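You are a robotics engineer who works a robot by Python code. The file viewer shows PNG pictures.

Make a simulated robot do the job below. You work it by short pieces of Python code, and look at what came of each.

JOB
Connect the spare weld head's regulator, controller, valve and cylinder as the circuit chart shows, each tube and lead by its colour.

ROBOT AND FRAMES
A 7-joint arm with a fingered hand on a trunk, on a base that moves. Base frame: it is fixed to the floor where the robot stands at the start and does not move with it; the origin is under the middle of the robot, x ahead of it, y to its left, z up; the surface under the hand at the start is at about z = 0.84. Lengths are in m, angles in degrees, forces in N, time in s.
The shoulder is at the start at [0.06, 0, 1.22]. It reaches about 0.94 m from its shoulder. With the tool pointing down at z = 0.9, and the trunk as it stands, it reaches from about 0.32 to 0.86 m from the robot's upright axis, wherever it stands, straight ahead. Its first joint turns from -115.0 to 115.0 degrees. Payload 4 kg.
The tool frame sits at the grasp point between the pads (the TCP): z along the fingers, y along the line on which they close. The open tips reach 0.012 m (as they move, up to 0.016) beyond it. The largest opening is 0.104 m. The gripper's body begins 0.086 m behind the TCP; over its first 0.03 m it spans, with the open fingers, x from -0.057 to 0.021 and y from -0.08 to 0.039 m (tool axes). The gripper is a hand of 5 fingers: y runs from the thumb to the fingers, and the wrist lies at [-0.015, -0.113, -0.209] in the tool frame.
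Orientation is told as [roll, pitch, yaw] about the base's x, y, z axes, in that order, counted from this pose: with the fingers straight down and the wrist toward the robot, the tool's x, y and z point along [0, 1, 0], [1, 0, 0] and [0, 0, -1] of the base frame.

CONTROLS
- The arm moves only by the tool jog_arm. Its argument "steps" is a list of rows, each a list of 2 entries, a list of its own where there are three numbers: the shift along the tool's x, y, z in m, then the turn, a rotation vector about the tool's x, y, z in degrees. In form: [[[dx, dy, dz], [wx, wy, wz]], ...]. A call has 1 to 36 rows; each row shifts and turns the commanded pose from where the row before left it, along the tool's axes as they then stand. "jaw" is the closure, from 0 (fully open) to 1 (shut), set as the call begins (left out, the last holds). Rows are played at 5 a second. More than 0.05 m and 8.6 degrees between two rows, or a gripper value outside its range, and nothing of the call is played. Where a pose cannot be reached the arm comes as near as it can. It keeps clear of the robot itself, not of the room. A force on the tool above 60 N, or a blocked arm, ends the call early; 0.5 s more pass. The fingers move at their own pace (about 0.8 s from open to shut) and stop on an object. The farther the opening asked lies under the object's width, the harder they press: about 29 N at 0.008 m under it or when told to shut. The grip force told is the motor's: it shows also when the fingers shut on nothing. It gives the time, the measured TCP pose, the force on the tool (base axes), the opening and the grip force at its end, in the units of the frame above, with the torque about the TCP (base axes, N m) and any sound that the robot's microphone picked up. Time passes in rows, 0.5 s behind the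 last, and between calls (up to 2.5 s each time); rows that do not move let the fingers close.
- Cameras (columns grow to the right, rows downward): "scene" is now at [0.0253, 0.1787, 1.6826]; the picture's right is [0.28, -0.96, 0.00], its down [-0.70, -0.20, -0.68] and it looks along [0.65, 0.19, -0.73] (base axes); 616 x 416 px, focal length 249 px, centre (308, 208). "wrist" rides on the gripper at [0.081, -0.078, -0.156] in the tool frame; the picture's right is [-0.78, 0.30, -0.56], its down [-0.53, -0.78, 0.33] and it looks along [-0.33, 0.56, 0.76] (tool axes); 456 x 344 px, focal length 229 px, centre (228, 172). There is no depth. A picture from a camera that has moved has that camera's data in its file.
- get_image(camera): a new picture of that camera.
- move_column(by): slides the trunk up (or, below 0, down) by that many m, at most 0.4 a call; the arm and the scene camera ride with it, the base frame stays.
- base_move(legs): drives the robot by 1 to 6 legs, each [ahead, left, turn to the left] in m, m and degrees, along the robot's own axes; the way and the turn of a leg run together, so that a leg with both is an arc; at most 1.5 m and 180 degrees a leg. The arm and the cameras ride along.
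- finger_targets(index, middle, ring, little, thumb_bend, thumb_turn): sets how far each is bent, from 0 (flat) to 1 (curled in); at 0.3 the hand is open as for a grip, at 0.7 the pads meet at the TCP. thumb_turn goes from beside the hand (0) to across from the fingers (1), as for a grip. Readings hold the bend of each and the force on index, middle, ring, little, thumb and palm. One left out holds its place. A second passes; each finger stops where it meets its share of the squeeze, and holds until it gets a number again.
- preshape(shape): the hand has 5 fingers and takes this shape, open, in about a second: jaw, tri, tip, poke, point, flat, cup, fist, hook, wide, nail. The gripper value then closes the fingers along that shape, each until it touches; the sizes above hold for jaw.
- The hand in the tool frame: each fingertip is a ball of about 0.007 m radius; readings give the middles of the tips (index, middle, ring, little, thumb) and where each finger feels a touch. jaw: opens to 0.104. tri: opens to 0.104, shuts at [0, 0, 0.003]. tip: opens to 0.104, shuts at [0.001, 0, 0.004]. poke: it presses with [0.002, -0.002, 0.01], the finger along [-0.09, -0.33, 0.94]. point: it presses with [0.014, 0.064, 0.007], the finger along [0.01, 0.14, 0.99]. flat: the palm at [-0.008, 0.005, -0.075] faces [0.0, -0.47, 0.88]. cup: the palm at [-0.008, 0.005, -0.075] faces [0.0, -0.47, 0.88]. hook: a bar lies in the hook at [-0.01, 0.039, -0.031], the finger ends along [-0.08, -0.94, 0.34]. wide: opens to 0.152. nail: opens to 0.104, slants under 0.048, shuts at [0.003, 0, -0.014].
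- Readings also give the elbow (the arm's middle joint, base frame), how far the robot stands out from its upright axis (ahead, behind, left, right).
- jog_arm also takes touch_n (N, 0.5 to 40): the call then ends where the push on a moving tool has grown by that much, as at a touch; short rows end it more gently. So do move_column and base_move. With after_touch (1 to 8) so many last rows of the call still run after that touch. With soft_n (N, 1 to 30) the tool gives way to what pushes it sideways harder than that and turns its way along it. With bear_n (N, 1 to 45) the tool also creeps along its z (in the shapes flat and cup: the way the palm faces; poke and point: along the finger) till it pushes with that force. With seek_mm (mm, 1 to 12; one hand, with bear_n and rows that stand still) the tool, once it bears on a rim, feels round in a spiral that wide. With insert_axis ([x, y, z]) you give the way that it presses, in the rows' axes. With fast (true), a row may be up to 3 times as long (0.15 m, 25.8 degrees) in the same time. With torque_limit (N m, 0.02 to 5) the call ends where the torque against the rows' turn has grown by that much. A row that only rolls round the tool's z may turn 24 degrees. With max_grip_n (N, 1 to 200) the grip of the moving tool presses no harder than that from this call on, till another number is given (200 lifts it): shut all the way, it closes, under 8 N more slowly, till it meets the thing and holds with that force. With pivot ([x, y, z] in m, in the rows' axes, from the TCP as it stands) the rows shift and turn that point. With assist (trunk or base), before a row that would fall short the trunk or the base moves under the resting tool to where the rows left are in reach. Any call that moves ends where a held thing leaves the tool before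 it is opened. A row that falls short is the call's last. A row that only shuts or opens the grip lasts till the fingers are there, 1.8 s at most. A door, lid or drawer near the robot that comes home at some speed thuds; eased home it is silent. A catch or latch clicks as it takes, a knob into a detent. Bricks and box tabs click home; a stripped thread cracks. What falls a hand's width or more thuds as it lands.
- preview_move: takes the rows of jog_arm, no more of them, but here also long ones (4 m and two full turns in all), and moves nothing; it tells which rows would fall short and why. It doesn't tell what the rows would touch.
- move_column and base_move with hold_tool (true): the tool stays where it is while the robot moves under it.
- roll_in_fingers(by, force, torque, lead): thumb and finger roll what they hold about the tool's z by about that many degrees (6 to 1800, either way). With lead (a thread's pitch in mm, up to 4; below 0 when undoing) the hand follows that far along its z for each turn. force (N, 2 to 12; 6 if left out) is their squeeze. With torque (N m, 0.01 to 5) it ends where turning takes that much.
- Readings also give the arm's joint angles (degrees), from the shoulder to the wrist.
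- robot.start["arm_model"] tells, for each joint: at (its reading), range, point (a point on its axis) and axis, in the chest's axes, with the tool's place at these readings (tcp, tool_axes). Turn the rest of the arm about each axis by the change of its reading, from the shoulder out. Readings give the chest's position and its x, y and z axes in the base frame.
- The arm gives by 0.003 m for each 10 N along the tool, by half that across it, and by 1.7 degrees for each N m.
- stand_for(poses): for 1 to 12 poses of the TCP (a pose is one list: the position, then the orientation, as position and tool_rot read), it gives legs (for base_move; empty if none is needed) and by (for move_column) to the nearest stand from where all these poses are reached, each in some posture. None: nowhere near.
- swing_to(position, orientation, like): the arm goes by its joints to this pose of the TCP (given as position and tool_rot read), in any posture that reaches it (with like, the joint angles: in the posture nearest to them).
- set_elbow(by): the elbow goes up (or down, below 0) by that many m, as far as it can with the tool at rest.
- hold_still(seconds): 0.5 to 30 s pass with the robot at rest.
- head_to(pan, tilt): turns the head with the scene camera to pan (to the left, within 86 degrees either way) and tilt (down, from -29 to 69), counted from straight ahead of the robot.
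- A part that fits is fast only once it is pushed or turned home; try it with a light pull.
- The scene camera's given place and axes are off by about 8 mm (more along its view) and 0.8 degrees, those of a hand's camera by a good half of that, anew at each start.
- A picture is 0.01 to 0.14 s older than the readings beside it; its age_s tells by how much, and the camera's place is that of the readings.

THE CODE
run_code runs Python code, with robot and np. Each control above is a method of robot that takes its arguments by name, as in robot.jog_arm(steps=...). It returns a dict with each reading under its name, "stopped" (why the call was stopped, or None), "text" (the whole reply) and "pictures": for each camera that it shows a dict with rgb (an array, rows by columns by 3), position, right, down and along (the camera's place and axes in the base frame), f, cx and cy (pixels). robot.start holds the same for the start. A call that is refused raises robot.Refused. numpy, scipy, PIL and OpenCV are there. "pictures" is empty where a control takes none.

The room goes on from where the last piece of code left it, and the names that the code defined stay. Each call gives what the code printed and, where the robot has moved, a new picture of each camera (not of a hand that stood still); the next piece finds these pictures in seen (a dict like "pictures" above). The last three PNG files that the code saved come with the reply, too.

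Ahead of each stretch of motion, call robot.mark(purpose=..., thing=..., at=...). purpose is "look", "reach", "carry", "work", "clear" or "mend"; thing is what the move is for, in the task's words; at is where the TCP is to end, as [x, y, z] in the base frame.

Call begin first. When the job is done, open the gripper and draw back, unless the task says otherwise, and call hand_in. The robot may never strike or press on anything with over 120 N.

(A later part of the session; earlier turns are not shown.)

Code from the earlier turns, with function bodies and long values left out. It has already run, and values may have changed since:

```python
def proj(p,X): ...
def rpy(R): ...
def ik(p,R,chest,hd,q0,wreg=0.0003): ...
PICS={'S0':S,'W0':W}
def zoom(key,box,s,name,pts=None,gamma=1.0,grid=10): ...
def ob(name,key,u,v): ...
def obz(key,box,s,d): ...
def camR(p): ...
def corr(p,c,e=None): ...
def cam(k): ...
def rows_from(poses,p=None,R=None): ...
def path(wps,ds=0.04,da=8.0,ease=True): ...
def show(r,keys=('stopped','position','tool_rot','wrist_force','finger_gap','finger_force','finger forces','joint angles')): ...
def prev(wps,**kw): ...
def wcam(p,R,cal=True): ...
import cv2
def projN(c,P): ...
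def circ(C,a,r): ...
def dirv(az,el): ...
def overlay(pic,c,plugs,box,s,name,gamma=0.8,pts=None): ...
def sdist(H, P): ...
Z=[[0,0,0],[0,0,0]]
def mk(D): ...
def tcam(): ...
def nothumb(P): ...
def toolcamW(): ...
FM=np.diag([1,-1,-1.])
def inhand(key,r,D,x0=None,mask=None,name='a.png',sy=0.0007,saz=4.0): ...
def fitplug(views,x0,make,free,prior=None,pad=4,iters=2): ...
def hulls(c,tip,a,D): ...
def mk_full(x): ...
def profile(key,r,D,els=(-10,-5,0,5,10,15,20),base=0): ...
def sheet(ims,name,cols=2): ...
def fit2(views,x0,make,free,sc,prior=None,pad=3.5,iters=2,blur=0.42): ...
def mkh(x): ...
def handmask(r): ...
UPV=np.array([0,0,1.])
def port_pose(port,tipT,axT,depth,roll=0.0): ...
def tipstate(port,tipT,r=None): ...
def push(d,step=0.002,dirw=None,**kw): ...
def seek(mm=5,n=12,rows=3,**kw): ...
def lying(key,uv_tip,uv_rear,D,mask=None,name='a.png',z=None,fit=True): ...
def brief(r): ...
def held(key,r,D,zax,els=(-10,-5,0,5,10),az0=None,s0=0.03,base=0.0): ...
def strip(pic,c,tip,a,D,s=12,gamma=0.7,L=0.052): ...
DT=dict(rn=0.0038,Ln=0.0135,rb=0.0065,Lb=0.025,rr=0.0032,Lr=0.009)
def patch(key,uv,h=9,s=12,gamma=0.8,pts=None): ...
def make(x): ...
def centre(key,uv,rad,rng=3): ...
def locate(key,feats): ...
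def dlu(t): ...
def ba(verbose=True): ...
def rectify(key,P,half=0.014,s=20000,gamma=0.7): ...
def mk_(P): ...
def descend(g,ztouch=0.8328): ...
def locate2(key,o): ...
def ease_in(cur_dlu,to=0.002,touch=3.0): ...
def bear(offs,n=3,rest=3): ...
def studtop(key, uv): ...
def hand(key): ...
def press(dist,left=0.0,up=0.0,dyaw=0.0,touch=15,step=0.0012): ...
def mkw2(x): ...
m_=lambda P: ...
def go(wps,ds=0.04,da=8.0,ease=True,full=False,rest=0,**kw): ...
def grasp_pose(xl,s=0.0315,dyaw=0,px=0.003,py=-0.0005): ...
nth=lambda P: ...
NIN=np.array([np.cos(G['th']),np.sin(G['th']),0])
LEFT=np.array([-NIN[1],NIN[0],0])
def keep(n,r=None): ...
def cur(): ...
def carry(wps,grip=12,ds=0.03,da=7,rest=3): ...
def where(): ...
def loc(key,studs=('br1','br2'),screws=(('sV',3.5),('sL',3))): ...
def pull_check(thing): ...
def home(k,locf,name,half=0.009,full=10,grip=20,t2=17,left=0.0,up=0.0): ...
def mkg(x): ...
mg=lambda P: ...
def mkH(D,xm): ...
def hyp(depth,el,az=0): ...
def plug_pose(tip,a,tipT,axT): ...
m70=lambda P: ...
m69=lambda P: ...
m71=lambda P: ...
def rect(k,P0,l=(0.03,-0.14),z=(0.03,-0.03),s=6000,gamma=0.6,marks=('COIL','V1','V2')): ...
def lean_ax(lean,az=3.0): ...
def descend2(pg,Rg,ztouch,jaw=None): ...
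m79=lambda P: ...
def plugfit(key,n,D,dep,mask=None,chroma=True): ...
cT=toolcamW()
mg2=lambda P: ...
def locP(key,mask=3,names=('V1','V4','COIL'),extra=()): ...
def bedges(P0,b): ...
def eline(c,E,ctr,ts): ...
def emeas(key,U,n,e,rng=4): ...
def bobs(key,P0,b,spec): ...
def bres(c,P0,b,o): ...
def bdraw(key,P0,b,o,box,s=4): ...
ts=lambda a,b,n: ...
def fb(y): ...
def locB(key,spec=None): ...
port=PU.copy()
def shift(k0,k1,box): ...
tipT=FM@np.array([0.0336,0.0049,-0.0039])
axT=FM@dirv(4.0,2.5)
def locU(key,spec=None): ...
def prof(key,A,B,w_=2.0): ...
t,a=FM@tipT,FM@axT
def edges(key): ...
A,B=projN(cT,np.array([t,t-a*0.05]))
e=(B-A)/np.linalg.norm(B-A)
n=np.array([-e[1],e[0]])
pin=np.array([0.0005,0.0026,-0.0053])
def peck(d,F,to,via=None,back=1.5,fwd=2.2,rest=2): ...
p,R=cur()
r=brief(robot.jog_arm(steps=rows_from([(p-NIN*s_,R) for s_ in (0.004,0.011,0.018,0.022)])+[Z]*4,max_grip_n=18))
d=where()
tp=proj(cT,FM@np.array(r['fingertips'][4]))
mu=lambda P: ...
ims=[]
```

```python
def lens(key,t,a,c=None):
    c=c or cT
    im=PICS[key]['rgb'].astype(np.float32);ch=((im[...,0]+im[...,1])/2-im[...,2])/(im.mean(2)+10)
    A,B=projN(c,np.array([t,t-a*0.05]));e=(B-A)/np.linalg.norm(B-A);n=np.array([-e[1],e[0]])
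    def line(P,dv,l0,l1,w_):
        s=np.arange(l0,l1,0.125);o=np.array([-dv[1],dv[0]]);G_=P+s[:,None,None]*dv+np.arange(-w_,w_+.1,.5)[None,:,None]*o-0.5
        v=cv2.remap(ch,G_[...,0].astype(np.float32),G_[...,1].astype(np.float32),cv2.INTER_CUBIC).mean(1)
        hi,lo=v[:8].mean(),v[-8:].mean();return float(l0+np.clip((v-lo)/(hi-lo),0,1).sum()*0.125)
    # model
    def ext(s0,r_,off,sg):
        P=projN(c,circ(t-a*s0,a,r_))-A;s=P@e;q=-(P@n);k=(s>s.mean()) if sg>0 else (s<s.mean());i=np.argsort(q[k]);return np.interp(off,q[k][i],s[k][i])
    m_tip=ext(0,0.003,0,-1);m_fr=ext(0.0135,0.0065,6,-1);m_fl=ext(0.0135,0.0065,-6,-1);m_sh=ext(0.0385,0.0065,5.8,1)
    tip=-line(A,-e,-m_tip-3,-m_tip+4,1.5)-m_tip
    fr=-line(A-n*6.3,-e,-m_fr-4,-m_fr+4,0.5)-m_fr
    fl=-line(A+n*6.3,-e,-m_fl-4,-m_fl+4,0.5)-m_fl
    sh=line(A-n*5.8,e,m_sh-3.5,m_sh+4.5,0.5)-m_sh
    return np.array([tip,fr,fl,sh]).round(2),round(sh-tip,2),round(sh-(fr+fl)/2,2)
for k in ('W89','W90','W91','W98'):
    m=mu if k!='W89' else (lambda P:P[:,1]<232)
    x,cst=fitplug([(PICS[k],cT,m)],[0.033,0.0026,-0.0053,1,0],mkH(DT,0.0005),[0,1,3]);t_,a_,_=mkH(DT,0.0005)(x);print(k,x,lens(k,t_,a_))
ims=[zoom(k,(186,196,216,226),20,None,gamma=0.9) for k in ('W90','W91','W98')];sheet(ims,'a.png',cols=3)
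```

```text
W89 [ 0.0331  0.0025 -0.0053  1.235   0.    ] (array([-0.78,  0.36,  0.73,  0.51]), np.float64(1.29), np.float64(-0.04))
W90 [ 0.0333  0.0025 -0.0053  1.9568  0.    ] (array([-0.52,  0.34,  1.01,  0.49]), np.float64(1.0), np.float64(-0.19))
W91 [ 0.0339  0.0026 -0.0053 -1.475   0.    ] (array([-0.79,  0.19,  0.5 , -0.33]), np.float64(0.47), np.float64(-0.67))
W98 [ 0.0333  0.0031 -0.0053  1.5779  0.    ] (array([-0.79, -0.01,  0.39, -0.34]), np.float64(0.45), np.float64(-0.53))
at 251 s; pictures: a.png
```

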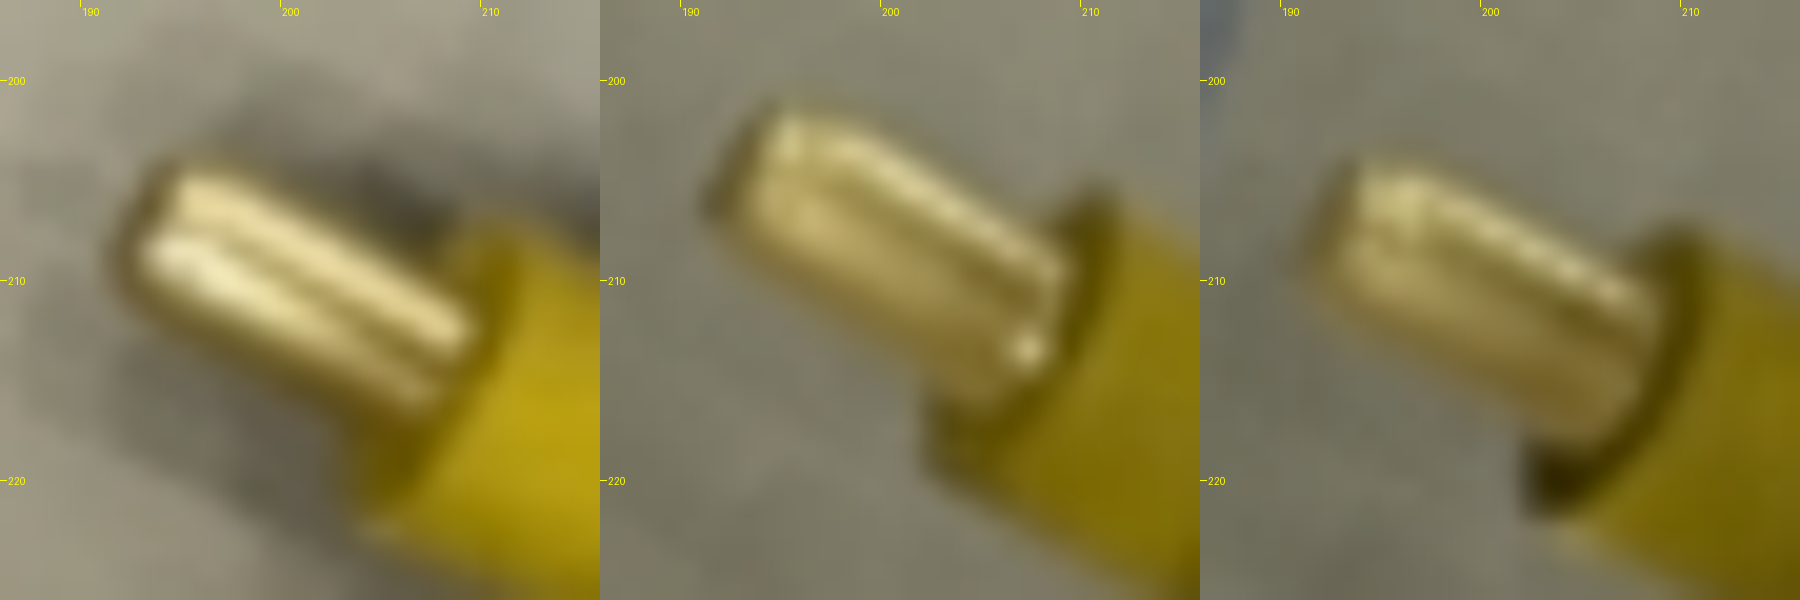

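```python
tipT=FM@np.array([0.0339,0.00427,-0.0047]);axT=FM@dirv(2.05,1.0)
o=locB('W98',{'front':ts(.2,.9,7),'right':ts(.05,.25,4)+ts(.65,.95,5),'back':ts(.1,.5,3),'vfl':ts(.15,.3,2)});d=where()
aim=port+LEFT*0.0005+UPV*0.001
p_,R_=port_pose(aim,tipT,axT,-0.0045);print(p_,rpy(R_))
robot.mark(purpose="carry",thing="yellow tube's plug to CYLINDER UP",at=[float(a) for a in port_pose(port,tipT,axT,0.012)[0]])
r=go([(p_,R_)],ds=0.008,da=2.5,rest=2,full=True)
keep(99);o=locU('W99');d=where();print(shift('W98','W99',(217,231,236,250)),edges('W98'),edges('W99'))
```

```text
W98 shift [-0.3  0.5  1.2] [ 0.01  0.05 -0.01] TCP [0.8473 0.1161 0.8931] [ -2.6  -0.1 -89.9] [-0.1 -0.3  0.2  0.2 -0.1 -0.3 -0.1  0.1 -0.1 -0.4 -0.1  0.   0.1  0.1  0.   0.   0.1  0.1 -1.  -0.4 -0.2]
tip [-20.6   0.4   1.9] (reading [-22.2  -0.4   1.7] ) force [-0.5 -0.4  0.3]
[0.8634 0.1162 0.8913] [ -1.0006   0.     -88.2054]
time: 252.5
position: [0.8619, 0.1155, 0.8905]
tool_rot: [-1.2, 0.0, -88.4]
wrist_force: [-0.4, 0.5, -0.6]
mean force: [0.14, -0.08, -0.14]
wrist_torque: [0.01, 0.01, 0.04]
finger_gap: 0.0056
finger_force: 17.5
finger forces: [16.1, 0.1, 0.1, 0.0, 16.8, 0.0]
fingertips: [[0.001, 0.0092, 0.0042], [-0.0088, -0.0021, -0.0583], [-0.0245, -0.0054, -0.0648], [-0.0373, -0.0062, -0.0702], [-0.0004, -0.0118, 0.003]]
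touch: [[0.001, 0.0049, 0.0055], -, -, -, [0.0009, -0.0078, 0.0037]]
W99 shift [-0.4  0.4  0.4] [-0.01  0.03 -0.04] TCP [0.8631 0.1159 0.8908] [ -1.2  -0.1 -88.3] 0.96 [ 0.4 -0.  -0.1  0.2  0.2  0.1 -0.1 -0.2  0.1 -0.1 -0.4  0.2 -0.2  0.2 -0.2 -0.5 -0.5 -0.8  0.1 -0.2]
tip [-4.8  0.1  0.4] (reading [-6.  -0.3  0.1] ) force [ 0.1 -0.1 -0.1]
(array([-0.25 , -0.625]), 0.99) {'top_front': 8.4, 'top_rear': 6.93, 'top_relief': 3.43, 'end': 53.48, 'shoulder': 43.86} {'top_front': 8.54, 'top_rear': 6.86, 'top_relief': 3.53, 'end': 53.64, 'shoulder': 43.33}
at 253 s; pictures: scene, wrist
```

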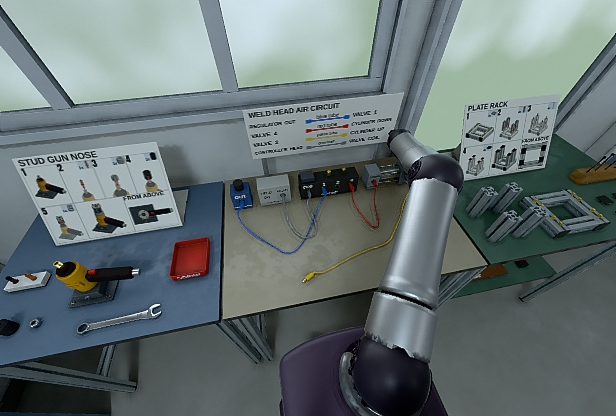

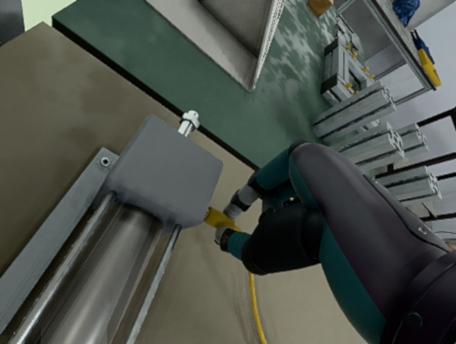

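```python
r=ease_in(d-[0,0.6,1.0],to=0.003,touch=3.0)
keep(100);o=locU('W100');d=where();print(shift('W99','W100',(217,231,236,250)),edges('W100'))
```

```text
time: 254.9
position: [0.8697, 0.1166, 0.8907]
tool_rot: [-1.1, 0.1, -88.3]
wrist_force: [-1.5, -0.3, 1.1]
mean force: [-1.51, 0.32, 0.52]
wrist_torque: [-0.03, 0.02, 0.0]
finger_gap: 0.0055
finger_force: 18.1
finger forces: [15.9, 0.0, 0.1, 0.1, 17.1, 0.0]
fingertips: [[0.0013, 0.0075, 0.004], [-0.0088, -0.0021, -0.0583], [-0.0245, -0.0054, -0.0648], [-0.0373, -0.0062, -0.0702], [-0.0004, -0.0118, 0.003]]
touch: [[0.0016, 0.0055, 0.0049], -, -, -, [-0.0002, -0.0076, 0.0041]]
W100 shift [-0.1  0.5 -0.1] [ 0.04  0.03 -0.  ] TCP [0.8699 0.1167 0.8911] [ -1.1   0.  -88.3] 0.97 [ 0.1  0.1 -0.   0.3  0.4  0.2 -0.3 -0.1 -0.  -0.1 -0.5 -0.1  0.2  0.2  0.1 -0.4 -0.1 -0.7  0.2  0. ]
tip [2.1 0.4 0.7] (reading [1.8 0.4 0.4] ) force [-1.5  0.4  0.5]
(array([0.125, 0.125]), 0.99) {'top_front': 8.63, 'top_rear': 6.92, 'top_relief': 3.33, 'end': 53.32, 'shoulder': 43.59}
at 255 s; pictures: scene, wrist
```

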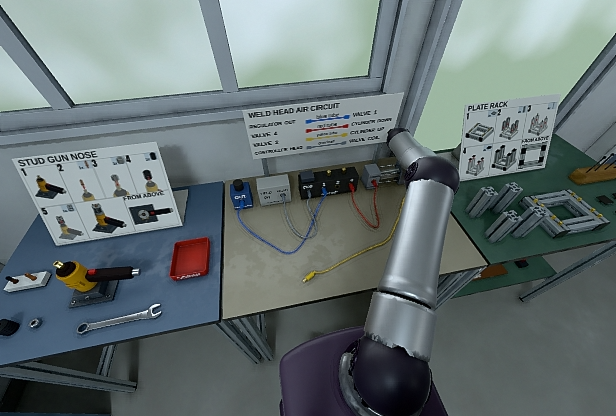

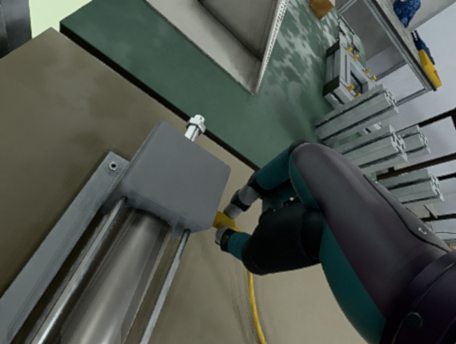

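```python
robot.mark(purpose="work",thing="press the yellow tube's plug into CYLINDER UP",at=[float(a) for a in port_pose(port,tipT,axT,0.0135)[0]])
specU={'front':ts(.05,.3,4),'right':ts(.05,.25,4)+ts(.65,.95,5),'vfl':ts(.15,.3,2)}
r,snap=home(101,lambda k:locU(k,specU),"yellow tube's plug in CYLINDER UP");print(snap)
```

```text
time: 257.1
position: [0.8748, 0.1159, 0.891]
tool_rot: [-1.5, 0.0, -88.5]
wrist_force: [-8.8, -1.1, 1.6]
mean force: [-8.48, -0.33, 2.14]
wrist_torque: [-0.01, 0.0, -0.06]
finger_gap: 0.005
finger_force: 17.6
finger forces: [15.3, 0.0, 0.0, 0.0, 16.4, 0.1]
fingertips: [[0.0015, 0.0084, 0.0038], [-0.0088, -0.0021, -0.0583], [-0.0245, -0.0054, -0.0648], [-0.0373, -0.0062, -0.0702], [-0.0026, -0.0109, 0.0027]]
touch: [[0.0014, 0.0062, 0.0052], -, -, -, [-0.001, -0.0065, 0.0039]]
W101 shift [ 0.7 -0.3  0.2] [-0.06 -0.06  0.03] TCP [0.8763 0.1161 0.891 ] [ -1.4  -0.  -88.5] 0.98 [ 1.1 -0.4 -0.  -0.2 -0.1 -0.3 -0.1 -0.1  0.4 -0.2 -0.1  0.1  0.3 -0.4  0.2 -0.1 -0.3]
tip [ 8.4 -0.7  0.5] (reading [ 6.8 -0.8  0.4] ) force [-8.5  0.2  2.1]
time: 260.2
position: [0.8834, 0.115, 0.8901]
tool_rot: [-1.6, -0.1, -88.8]
wrist_force: [-17.1, -1.0, 2.5]
mean force: [-16.87, -0.91, 3.13]
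wrist_torque: [-0.02, 0.05, -0.07]
finger_gap: 0.0047
finger_force: 20.4
finger forces: [15.5, 0.0, 0.0, 0.0, 16.9, 0.0]
fingertips: [[0.0003, 0.0077, 0.0041], [-0.0088, -0.0021, -0.0583], [-0.0245, -0.0054, -0.0648], [-0.0373, -0.0062, -0.0702], [-0.0081, -0.0107, 0.0023]]
touch: [[0.0013, 0.0041, 0.0046], -, -, -, [-0.0073, -0.0074, 0.0037]]
W102 shift [ 0.1 -0.4  0.2] [-0.05 -0.01  0.02] TCP [0.8836 0.1151 0.8918] [ -1.8  -0.1 -88.8] 0.85 [-0.2  1.3 -0.5 -0.1 -0.1  0.   0.   0.  -0.8 -0.4  1.   0.1  0.2 -0.4  0.8 -0.  -0.1]
tip [15.5 -2.4  1. ] (reading [15.4 -2.4 -0.6] ) force [-16.9   0.2   3.1]
False
at 260 s; pictures: scene, wrist, a.png
```

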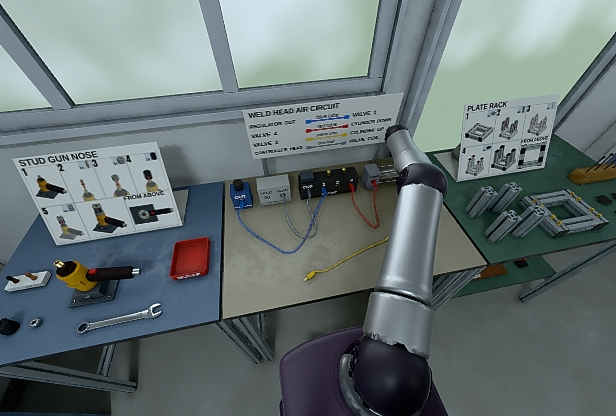

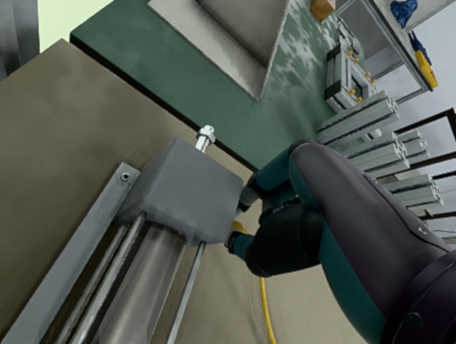

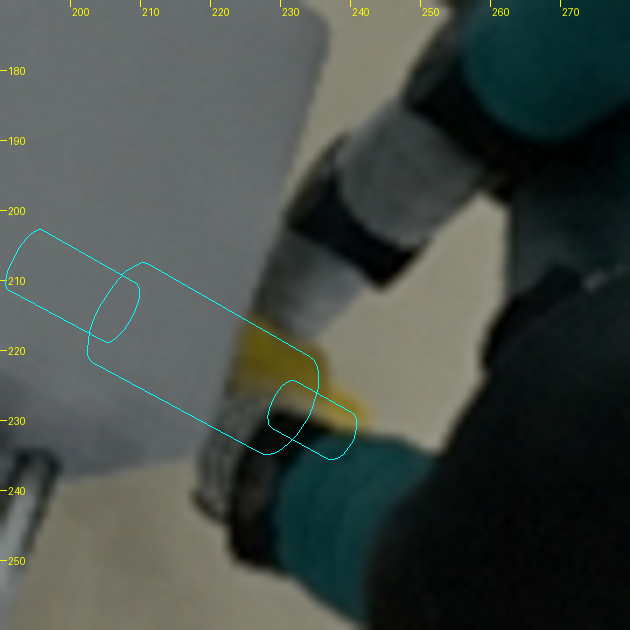

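```python
ims=[overlay(PICS[k],cam(k),[(port+NIN*dep,NIN,DT)],(205,195,265,255),10,None,gamma=0.7) for k,dep in (('W100',0.002),('W101',0.007),('W102',0.0105),('W102',0.0125))];sheet(ims,'a.png')
print(r['text'])
```

```text
time: 260.2
position: [0.8834, 0.115, 0.8901]
tool_rot: [-1.6, -0.1, -88.8]
wrist_force: [-17.1, -1.0, 2.5]
mean force: [-16.87, -0.91, 3.13]
wrist_torque: [-0.02, 0.05, -0.07]
finger_gap: 0.0047
finger_force: 20.4
shape: tip
bend: [0.68, 1.0, 1.0, 1.0, 0.66, 1.0]
finger forces: [15.5, 0.0, 0.0, 0.0, 16.9, 0.0]
fingertips: [[0.0003, 0.0077, 0.0041], [-0.0088, -0.0021, -0.0583], [-0.0245, -0.0054, -0.0648], [-0.0373, -0.0062, -0.0702], [-0.0081, -0.0107, 0.0023]]
touch: [[0.0013, 0.0041, 0.0046], -, -, -, [-0.0073, -0.0074, 0.0037]]
joint angles: [31.8, 76.6, 20.5, 31.9, -59.8, 67.7, 85.3]
elbow: [0.5482, 0.3241, 1.2005]
joints allow a turn about the tool's z of: [10.0, -110.0]
trunk travel left (down, up): [-0.699, 0.291]
robot x, y, heading: [0.1865, 0.481, 4.4]
stands out: [0.708, 0.276, 0.276, 0.456]
chest position: [0.1872, 0.4765, 1.1204]
chest axes: [[0.9971, 0.0759, 0.0], [-0.0759, 0.9971, 0.0004], [0.0, -0.0004, 1.0]]
head pan, tilt: [-11.9, 50.0]
at 260 s; pictures: a.png
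```

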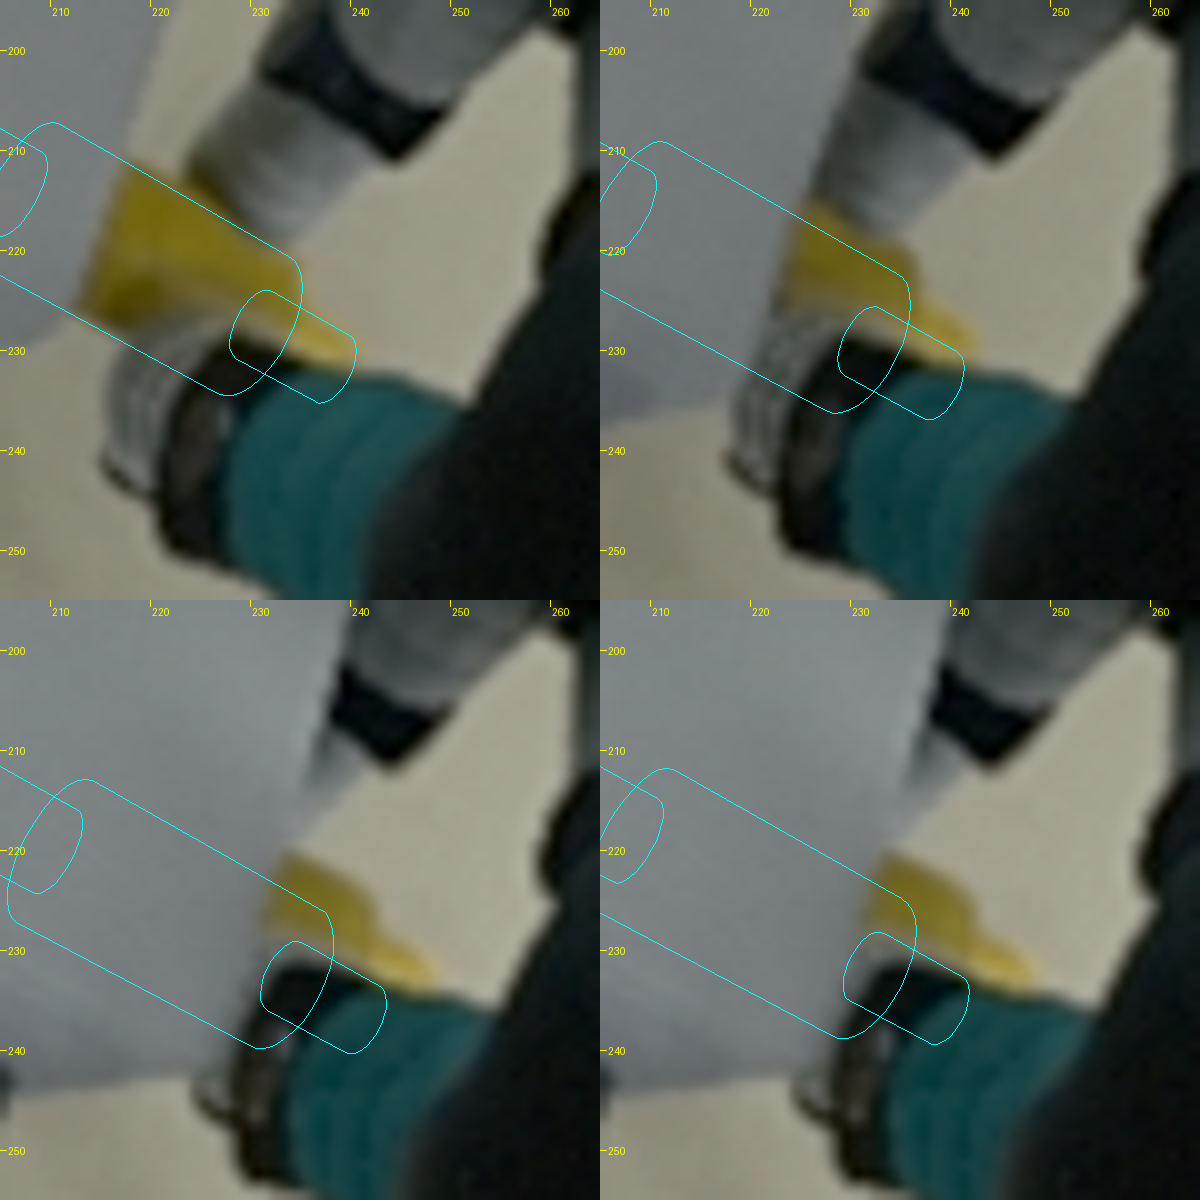

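```python
p,R=cur()
robot.mark(purpose="mend",thing="yellow tube's plug, cocked half way in CYLINDER UP",at=[float(a) for a in p-NIN*0.008+LEFT*0.0025])
r=brief(robot.jog_arm(steps=rows_from([(p-NIN*0.0025*i+LEFT*0.0003*i,R) for i in (1,2,3)])))
r=brief(robot.jog_arm(steps=rows_from([(cur()[0]-NIN*0.0022*i,cur()[1]) for i in (1,2,3)]),jaw=0.8))
keep(103);o=locU('W103',specU);d=where()
ims=[overlay(PICS[k],cam(k),[(port+NIN*dep,NIN,DT)],(205,195,265,255),10,None,gamma=0.7) for k,dep in (('W102',0.0075),('W103',0.0075))];sheet(ims,'a.png')
```

```text
time: 261.2
position: [0.88, 0.1164, 0.8909]
tool_rot: [-1.3, -0.1, -88.6]
wrist_force: [-6.4, -1.5, 3.1]
wrist_torque: [-0.03, 0.04, -0.06]
finger_gap: 0.0047
finger_force: 20.1
finger forces: [18.4, 0.1, 0.0, 0.1, 17.1, 0.0]
fingertips: [[0.0016, 0.0078, 0.0042], [-0.0088, -0.0021, -0.0583], [-0.0245, -0.0054, -0.0648], [-0.0373, -0.0062, -0.0702], [-0.0056, -0.0122, 0.0025]]
touch: [[0.001, 0.0047, 0.0051], -, -, -, [-0.0043, -0.0072, 0.0045]]
time: 262.3
position: [0.876, 0.1167, 0.8897]
tool_rot: [-1.2, 0.0, -88.4]
wrist_force: [-0.2, -1.0, -0.1]
wrist_torque: [0.02, 0.03, 0.0]
finger_gap: 0.022
finger_force: 0.1
finger forces: [0.1, 0.0, 0.0, 0.1, 0.0, 0.0]
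fingertips: [[0.0, 0.018, 0.0033], [-0.0077, -0.0034, -0.0507], [-0.0252, -0.0068, -0.0586], [-0.0375, -0.0068, -0.0648], [-0.0008, -0.0195, 0.0034]]
W103 shift [-0.2  0.5  0.7] [ 0.01  0.01 -0.  ] TCP [0.876  0.1168 0.8903] [ -1.2  -0.  -88.4] 0.94 [ 0.  -0.  -0.2  0.1 -0.2 -0.4 -0.2 -0.1  0.4 -0.1 -0.2  0.1  0.4 -0.5 -0.5 -0.2 -0.3]
tip [ 8.1  0.1 -0.1] (reading [ 8.1 -0.  -0.7] ) force [-0.3 -1.  -0.1]
at 262 s; pictures: scene, wrist, a.png
```

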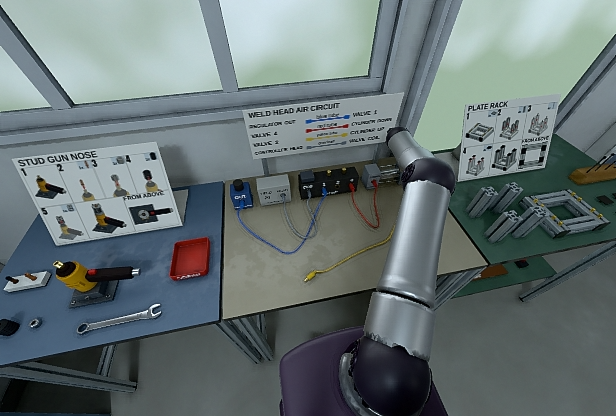

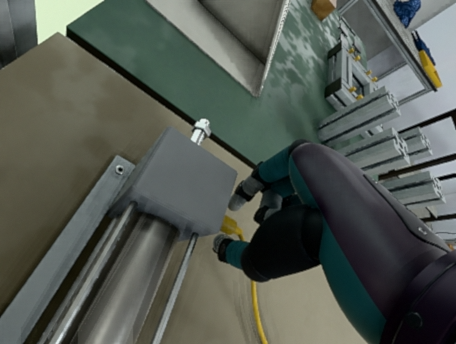

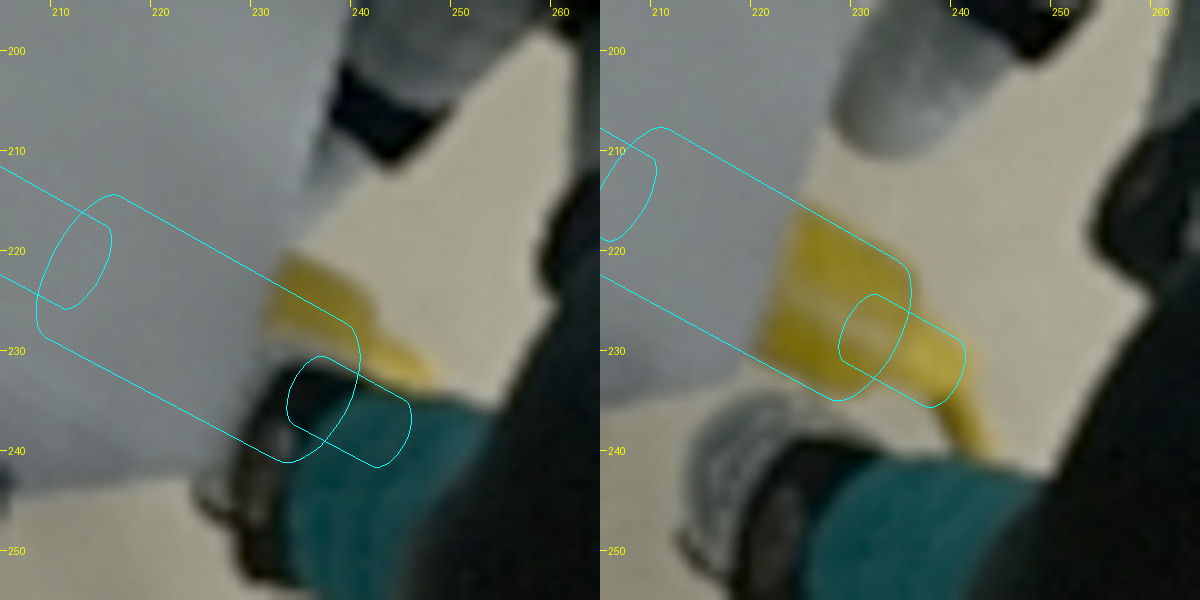

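```python
robot.mark(purpose="work",thing="press the yellow tube's plug home in CYLINDER UP",at=[float(a) for a in port_pose(port,tipT,axT,0.0135)[0]])
p,R=cur()
r=brief(robot.jog_arm(steps=rows_from([(p-NIN*0.0005,R)])+[Z]*2,jaw=1.0,max_grip_n=27))
p,R=cur()
poses=[(p+NIN*0.001*i+LEFT*min(0.0033,0.0003*i)+UPV*min(0.0008,0.0001*i),R) for i in range(1,17)]
r=brief(robot.jog_arm(steps=rows_from(poses)+[Z]*2,touch_n=21))
keep(104);o=locU('W104',specU);d=where()
ims=[overlay(PICS[k],cam(k),[(port+NIN*dep,NIN,DT)],(205,195,265,255),10,None,gamma=0.7) for k,dep in (('W104',0.0075),('W104',0.0125))];sheet(ims,'a.png')
```

```text
time: 264.4
position: [0.874, 0.1168, 0.8909]
tool_rot: [-1.2, 0.0, -88.4]
wrist_force: [-1.9, 0.3, 0.8]
mean force: [-0.74, 0.01, 1.53]
wrist_torque: [0.0, 0.04, -0.03]
finger_gap: 0.008
finger_force: 13.9
finger forces: [11.5, 0.1, 0.0, 0.0, 11.3, 0.1]
fingertips: [[0.0023, 0.0086, 0.0043], [-0.0093, -0.003, -0.0563], [-0.0258, -0.0064, -0.063], [-0.036, -0.007, -0.0691], [-0.0002, -0.0115, 0.0029]]
touch: [[0.0015, 0.0055, 0.0049], -, -, -, [-0.0003, -0.0078, 0.0048]]
time: 268.1
position: [0.8884, 0.119, 0.893]
tool_rot: [-1.3, -0.1, -88.5]
wrist_force: [-5.9, -1.1, 5.6]
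mean force: [-5.87, -1.9, 4.92]
wrist_torque: [0.03, 0.01, -0.02]
finger_gap: 0.0083
finger_force: 4.8
finger forces: [5.4, 0.0, 0.0, 0.1, 4.3, 0.0]
fingertips: [[0.001, 0.0097, 0.004], [-0.0087, -0.0032, -0.0526], [-0.0254, -0.006, -0.0605], [-0.0363, -0.0072, -0.0653], [-0.0003, -0.0117, 0.0024]]
touch: [[0.0002, 0.0063, 0.0064], -, -, -, [0.0001, -0.0062, 0.0046]]
W104 shift [-0.9 -0.3  0.3] [-0.03  0.09 -0.  ] TCP [0.8892 0.1197 0.894 ] [ -1.4  -0.2 -88.5] 0.94 [-0.5  0.   0.2 -0.2 -0.1 -0.1  0.   0.  -0.  -0.4  0.5  0.2 -0.  -0.3  0.8  0.1  0.1]
tip [21.5  2.   3.4] (reading [20.6  1.4  2.5] ) force [-6.  -1.5  4.9]
at 268 s; pictures: scene, wrist, a.png
```

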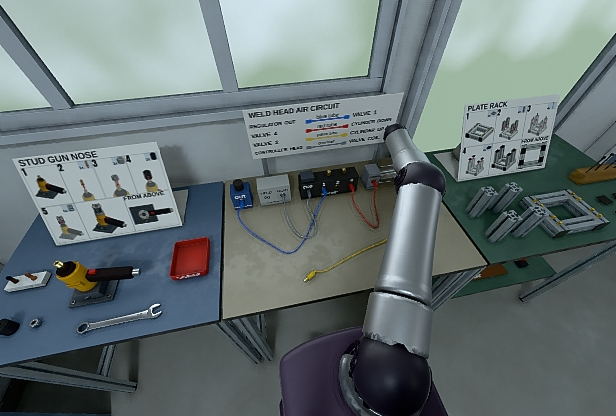

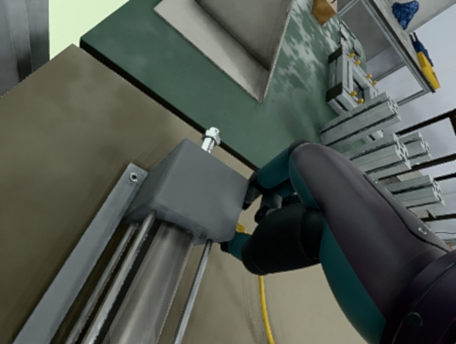

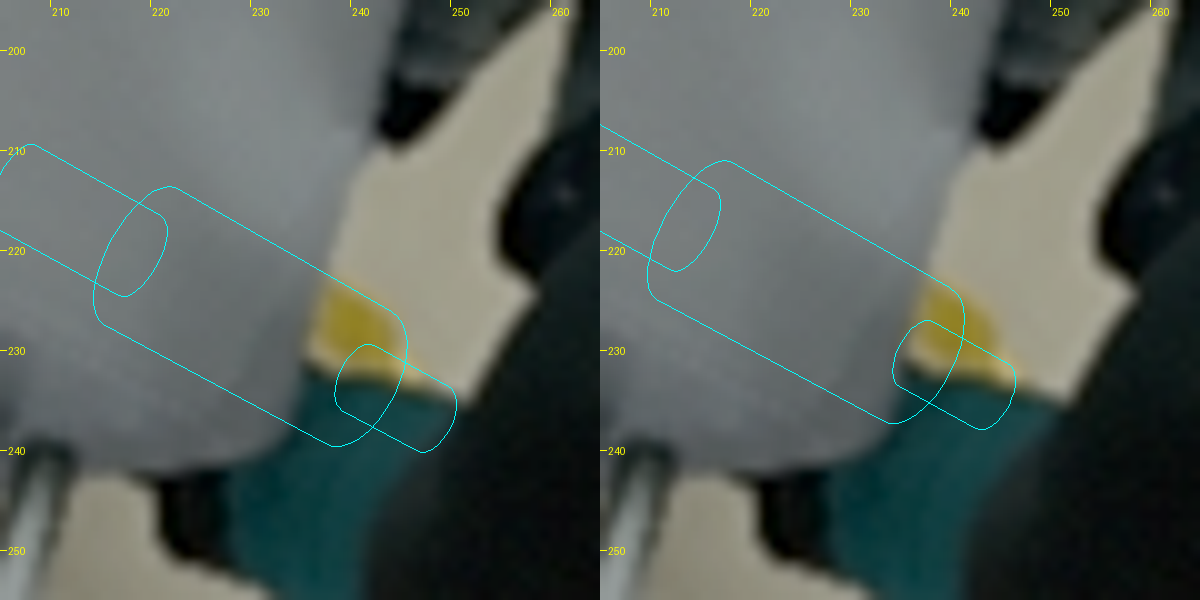

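```python
p,R=cur()
tgt=p+(NIN*(7.8-d[0]-2.4)+LEFT*(0.2-d[1]-0.5))/1000;tgt[2]=0.8872+0.0012
robot.mark(purpose="mend",thing="yellow tube's plug, half way in CYLINDER UP",at=[float(a) for a in tgt])
poses=[(p+(tgt-p)*f_*[1,1,f_],R) for f_ in (0.25,0.55,0.85,1.0)]
r=brief(robot.jog_arm(steps=rows_from(poses)+[Z],jaw=0.8))
keep(105);o=locU('W105',specU);d=where()
ims=[overlay(PICS[k],cam(k),[(port+NIN*dep,NIN,DT)],(205,195,265,255),10,None,gamma=0.7) for k,dep in (('W103',0.0075),('W105',0.0075))];sheet(ims,'a.png')
```

```text
time: 269.6
position: [0.8747, 0.1169, 0.8849]
tool_rot: [-1.3, 0.0, -88.2]
wrist_force: [0.5, 0.3, -0.7]
wrist_torque: [0.05, -0.02, -0.01]
finger_gap: 0.0228
finger_force: 0.1
finger forces: [0.0, 0.1, 0.0, 0.0, 0.0, 0.0]
fingertips: [[-0.0002, 0.018, 0.0038], [-0.0076, -0.0043, -0.0483], [-0.0252, -0.0063, -0.0567], [-0.0368, -0.0078, -0.0617], [0.0003, -0.019, 0.0023]]
W105 shift [-0.5  0.1  1.2] [-0.06  0.04 -0.04] TCP [0.8757 0.118  0.8848] [ -1.2  -0.1 -88.3] 0.91 [-0.4  0.3 -0.5  5.   0.  -0.2 -0.  -0.1 -0.7 -0.5  4.1 -0.1  0.2 -0.8 -0.7  0.1 -0.4]
tip [ 7.9  1.4 -5.6] (reading [ 6.8  0.4 -5.6] ) force [ 0.5  0.3 -0.7]
at 270 s; pictures: scene, wrist, a.png
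```

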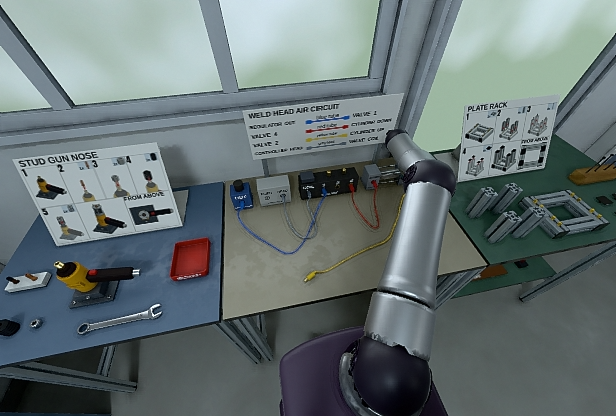

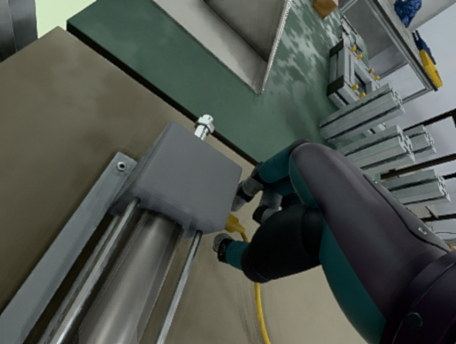

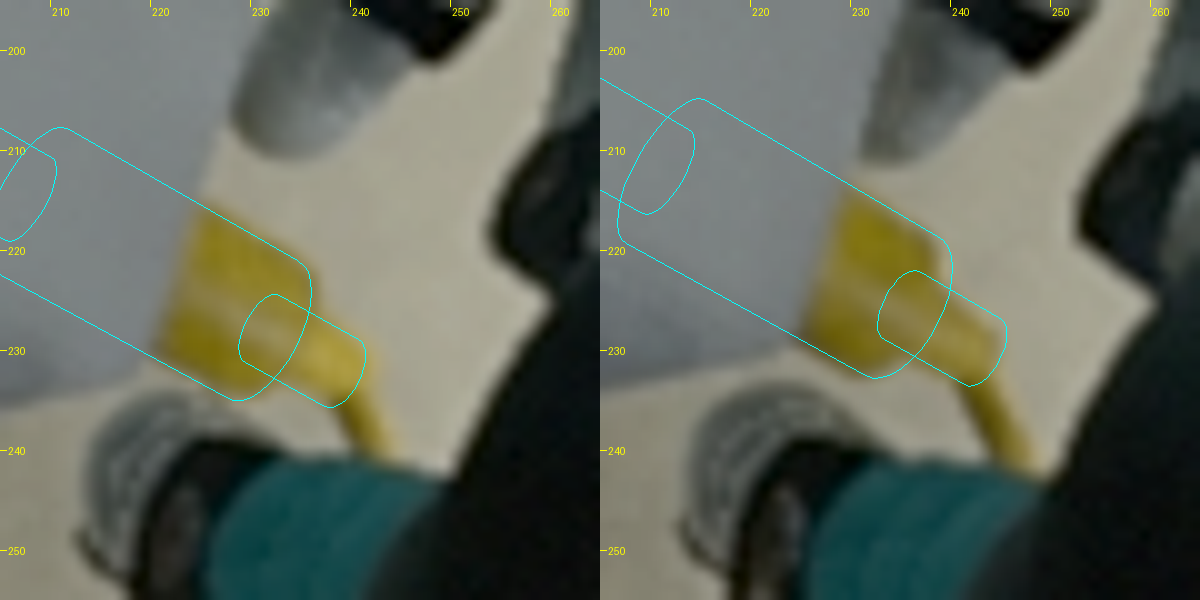

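```python
p,R=cur()
r=robot.jog_arm(steps=rows_from([(p+UPV*0.0016-LEFT*0.0006+NIN*0.0003,R)]))
r=brief(robot.jog_arm(steps=[Z]*4,jaw=1.0,max_grip_n=27))
keep(106);o=locU('W106',specU);d=where()
ims=[overlay(PICS[k],cam(k),[(port+NIN*dep,NIN,DT)],(205,195,265,255),10,None,gamma=0.7) for k,dep in (('W105',0.0085),('W106',0.0085))];sheet(ims,'a.png')
```

```text
time: 271.9
position: [0.8744, 0.1162, 0.8866]
tool_rot: [-1.2, 0.0, -88.5]
wrist_force: [-0.4, -0.7, -0.5]
mean force: [-0.43, 0.07, 0.02]
wrist_torque: [-0.01, 0.01, 0.02]
finger_gap: 0.0082
finger_force: 27.0
finger forces: [24.5, 0.0, 0.0, 0.0, 24.3, 0.0]
fingertips: [[0.0007, 0.0079, 0.0029], [-0.0073, -0.0032, -0.055], [-0.0244, -0.0075, -0.0611], [-0.0357, -0.0083, -0.0679], [-0.0001, -0.0146, 0.0028]]
touch: [[0.0017, 0.0032, 0.0027], -, -, -, [0.0, -0.0091, 0.0012]]
W106 shift [ 0.1 -0.   0. ] [-0.02 -0.02  0.  ] TCP [0.8757 0.1171 0.8869] [ -1.3  -0.1 -88.3] 0.96 [-0.3  0.3 -0.1  0.2 -0.1 -0.2 -0.  -0.   0.2 -0.2  0.  -0.1  0.5 -0.1 -0.1  0.  -0.3]
tip [ 7.8  0.4 -3.6] (reading [ 6.5 -0.5 -3.8] ) force [-0.4  0.1  0. ]
at 272 s; pictures: scene, wrist, a.png
```

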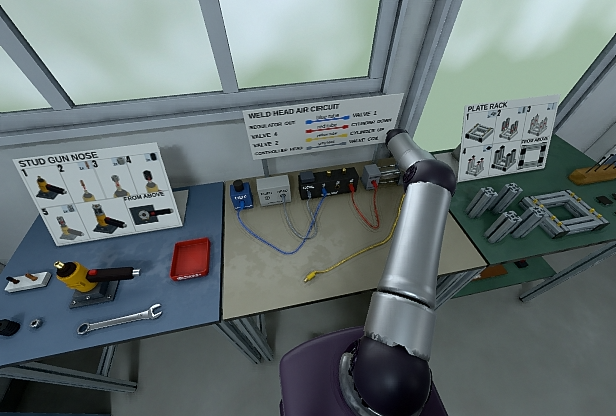

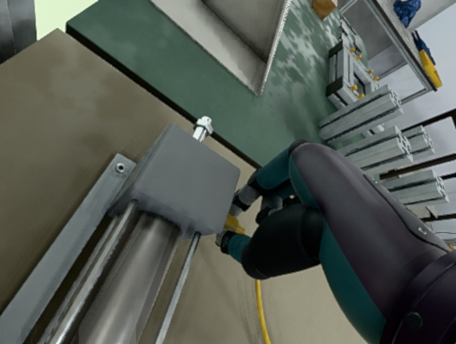

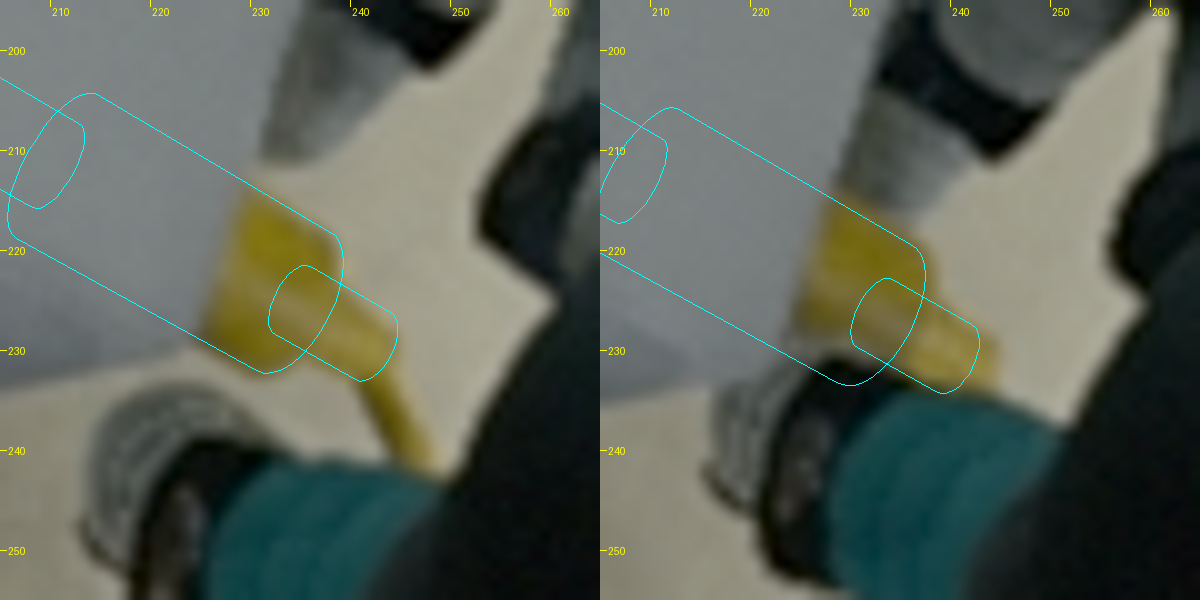

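```python
robot.mark(purpose="work",thing="press the yellow tube's plug home in CYLINDER UP",at=[0.882,0.1175,0.887])
p,R=cur()
poses=[(p+NIN*0.001*i+LEFT*min(0.0026,0.00025*i),R) for i in range(1,16)]
r=brief(robot.jog_arm(steps=rows_from(poses)+[Z]*2,touch_n=21))
keep(107);o=locU('W107',specU);d=where()
ims=[overlay(PICS[k],cam(k),[(port+NIN*dep,NIN,DT)],(205,195,265,255),10,None,gamma=0.7) for k,dep in (('W107',0.0075),('W107',0.0125))];sheet(ims,'a.png')
```

```text
time: 275.6
position: [0.8834, 0.1172, 0.8855]
tool_rot: [-1.8, 0.0, -88.9]
wrist_force: [-15.7, -0.6, 0.1]
mean force: [-17.22, -0.59, 0.3]
wrist_torque: [-0.01, 0.04, -0.14]
finger_gap: 0.0081
finger_force: 26.8
finger forces: [23.8, 0.0, 0.1, 0.0, 24.1, 0.0]
fingertips: [[0.0009, 0.0069, 0.0039], [-0.0081, -0.0027, -0.0586], [-0.0252, -0.0058, -0.0647], [-0.0367, -0.0046, -0.0697], [-0.0034, -0.0128, 0.0023]]
touch: [[0.0, 0.0042, 0.0028], -, -, -, [-0.0028, -0.0075, 0.0013]]
heard: snap
W107 shift [-0.3  0.5  0.9] [ 0.04  0.04 -0.02] TCP [0.8836 0.1172 0.8856] [ -1.8  -0.1 -88.8] 0.96 [-1.4  0.7  3.4 -0.7 -0.1  0.   0.1 -0.1 -0.3 -0.4  0.4 -0.5 -0.2 -0.5 -0.2 -0.2  0.3]
tip [15.7 -0.3 -5.2] (reading [15.5 -0.3 -5.3] ) force [-17.2   0.6   0.3]
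at 276 s; pictures: scene, wrist, a.png
```

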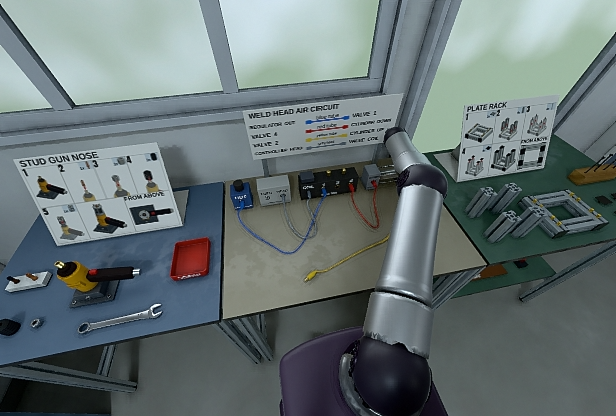

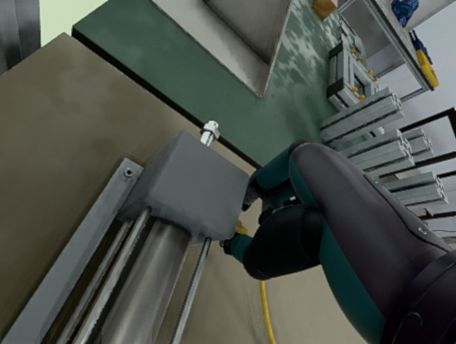

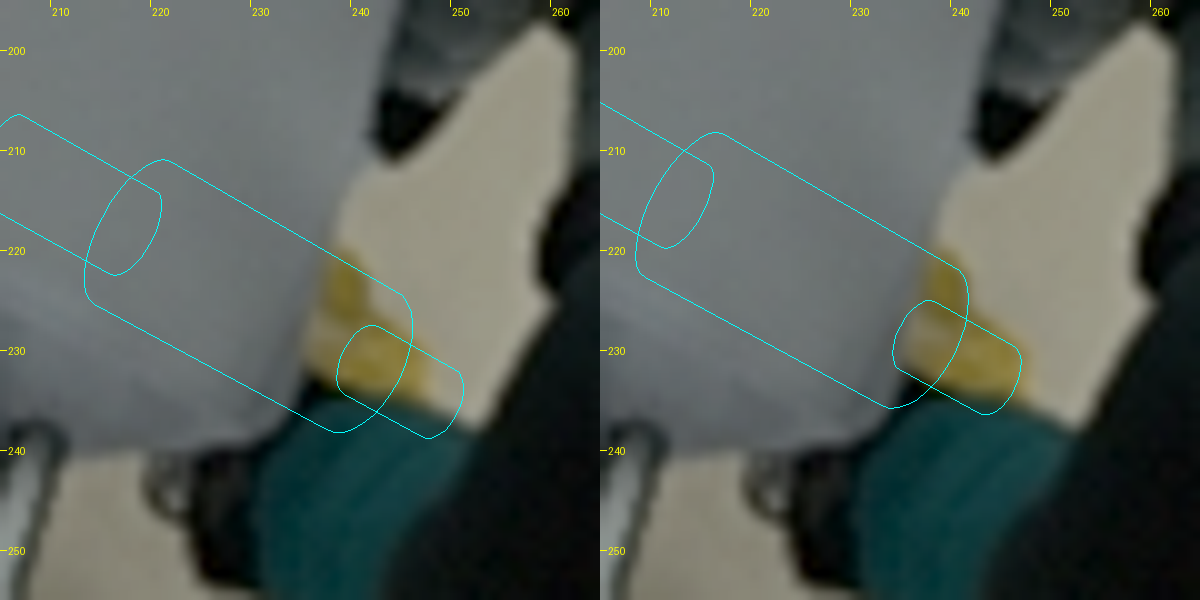

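```python
p,R=cur()
robot.mark(purpose="work",thing="light pull on the yellow tube's plug in CYLINDER UP",at=[float(a) for a in p-NIN*0.005])
r=brief(robot.jog_arm(steps=rows_from([(p-NIN*0.00255*i-LEFT*0.0006*i,R) for i in range(1,6)])+[Z]*2))
keep(108);o=locU('W108',specU);d=where()
ims=[overlay(PICS[k],cam(k),[(port+NIN*0.0125,NIN,DT)],(205,195,265,255),10,None,gamma=0.7) for k in ('W107','W108')];sheet(ims,'a.png')
zoom('S108',(270,215,400,305),8,'b.png',gamma=0.8);
```

```text
time: 277.0
position: [0.8792, 0.1169, 0.885]
tool_rot: [-1.1, 0.1, -88.3]
wrist_force: [4.6, -0.4, -0.9]
mean force: [3.79, -1.05, -0.02]
wrist_torque: [0.02, 0.0, -0.03]
finger_gap: 0.0082
finger_force: 27.0
finger forces: [26.0, 0.0, 0.0, 0.0, 24.2, 0.1]
fingertips: [[0.0015, 0.0085, 0.0043], [-0.0081, -0.0027, -0.0586], [-0.0252, -0.0058, -0.0647], [-0.0367, -0.0046, -0.0697], [-0.0009, -0.0128, 0.002]]
touch: [[0.0015, 0.0054, 0.003], -, -, -, [-0.0005, -0.0088, 0.0012]]
W108 shift [-0.6 -0.3  0.2] [-0.01  0.07  0.01] TCP [0.8807 0.1174 0.8864] [ -1.1   0.1 -88.4] 0.96 [-0.7 -0.3 -0.3  3.2  0.2  0.1 -0.2 -0.  -0.4 -0.3  4.7 -0.1  0.1  1.8 -0.3  0.1  0.1]
tip [12.9  0.4 -3.9] (reading [11.3  0.  -5.3] ) force [ 3.7 -1.3 -0. ]
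at 277 s; pictures: scene, wrist, a.png, b.png
```

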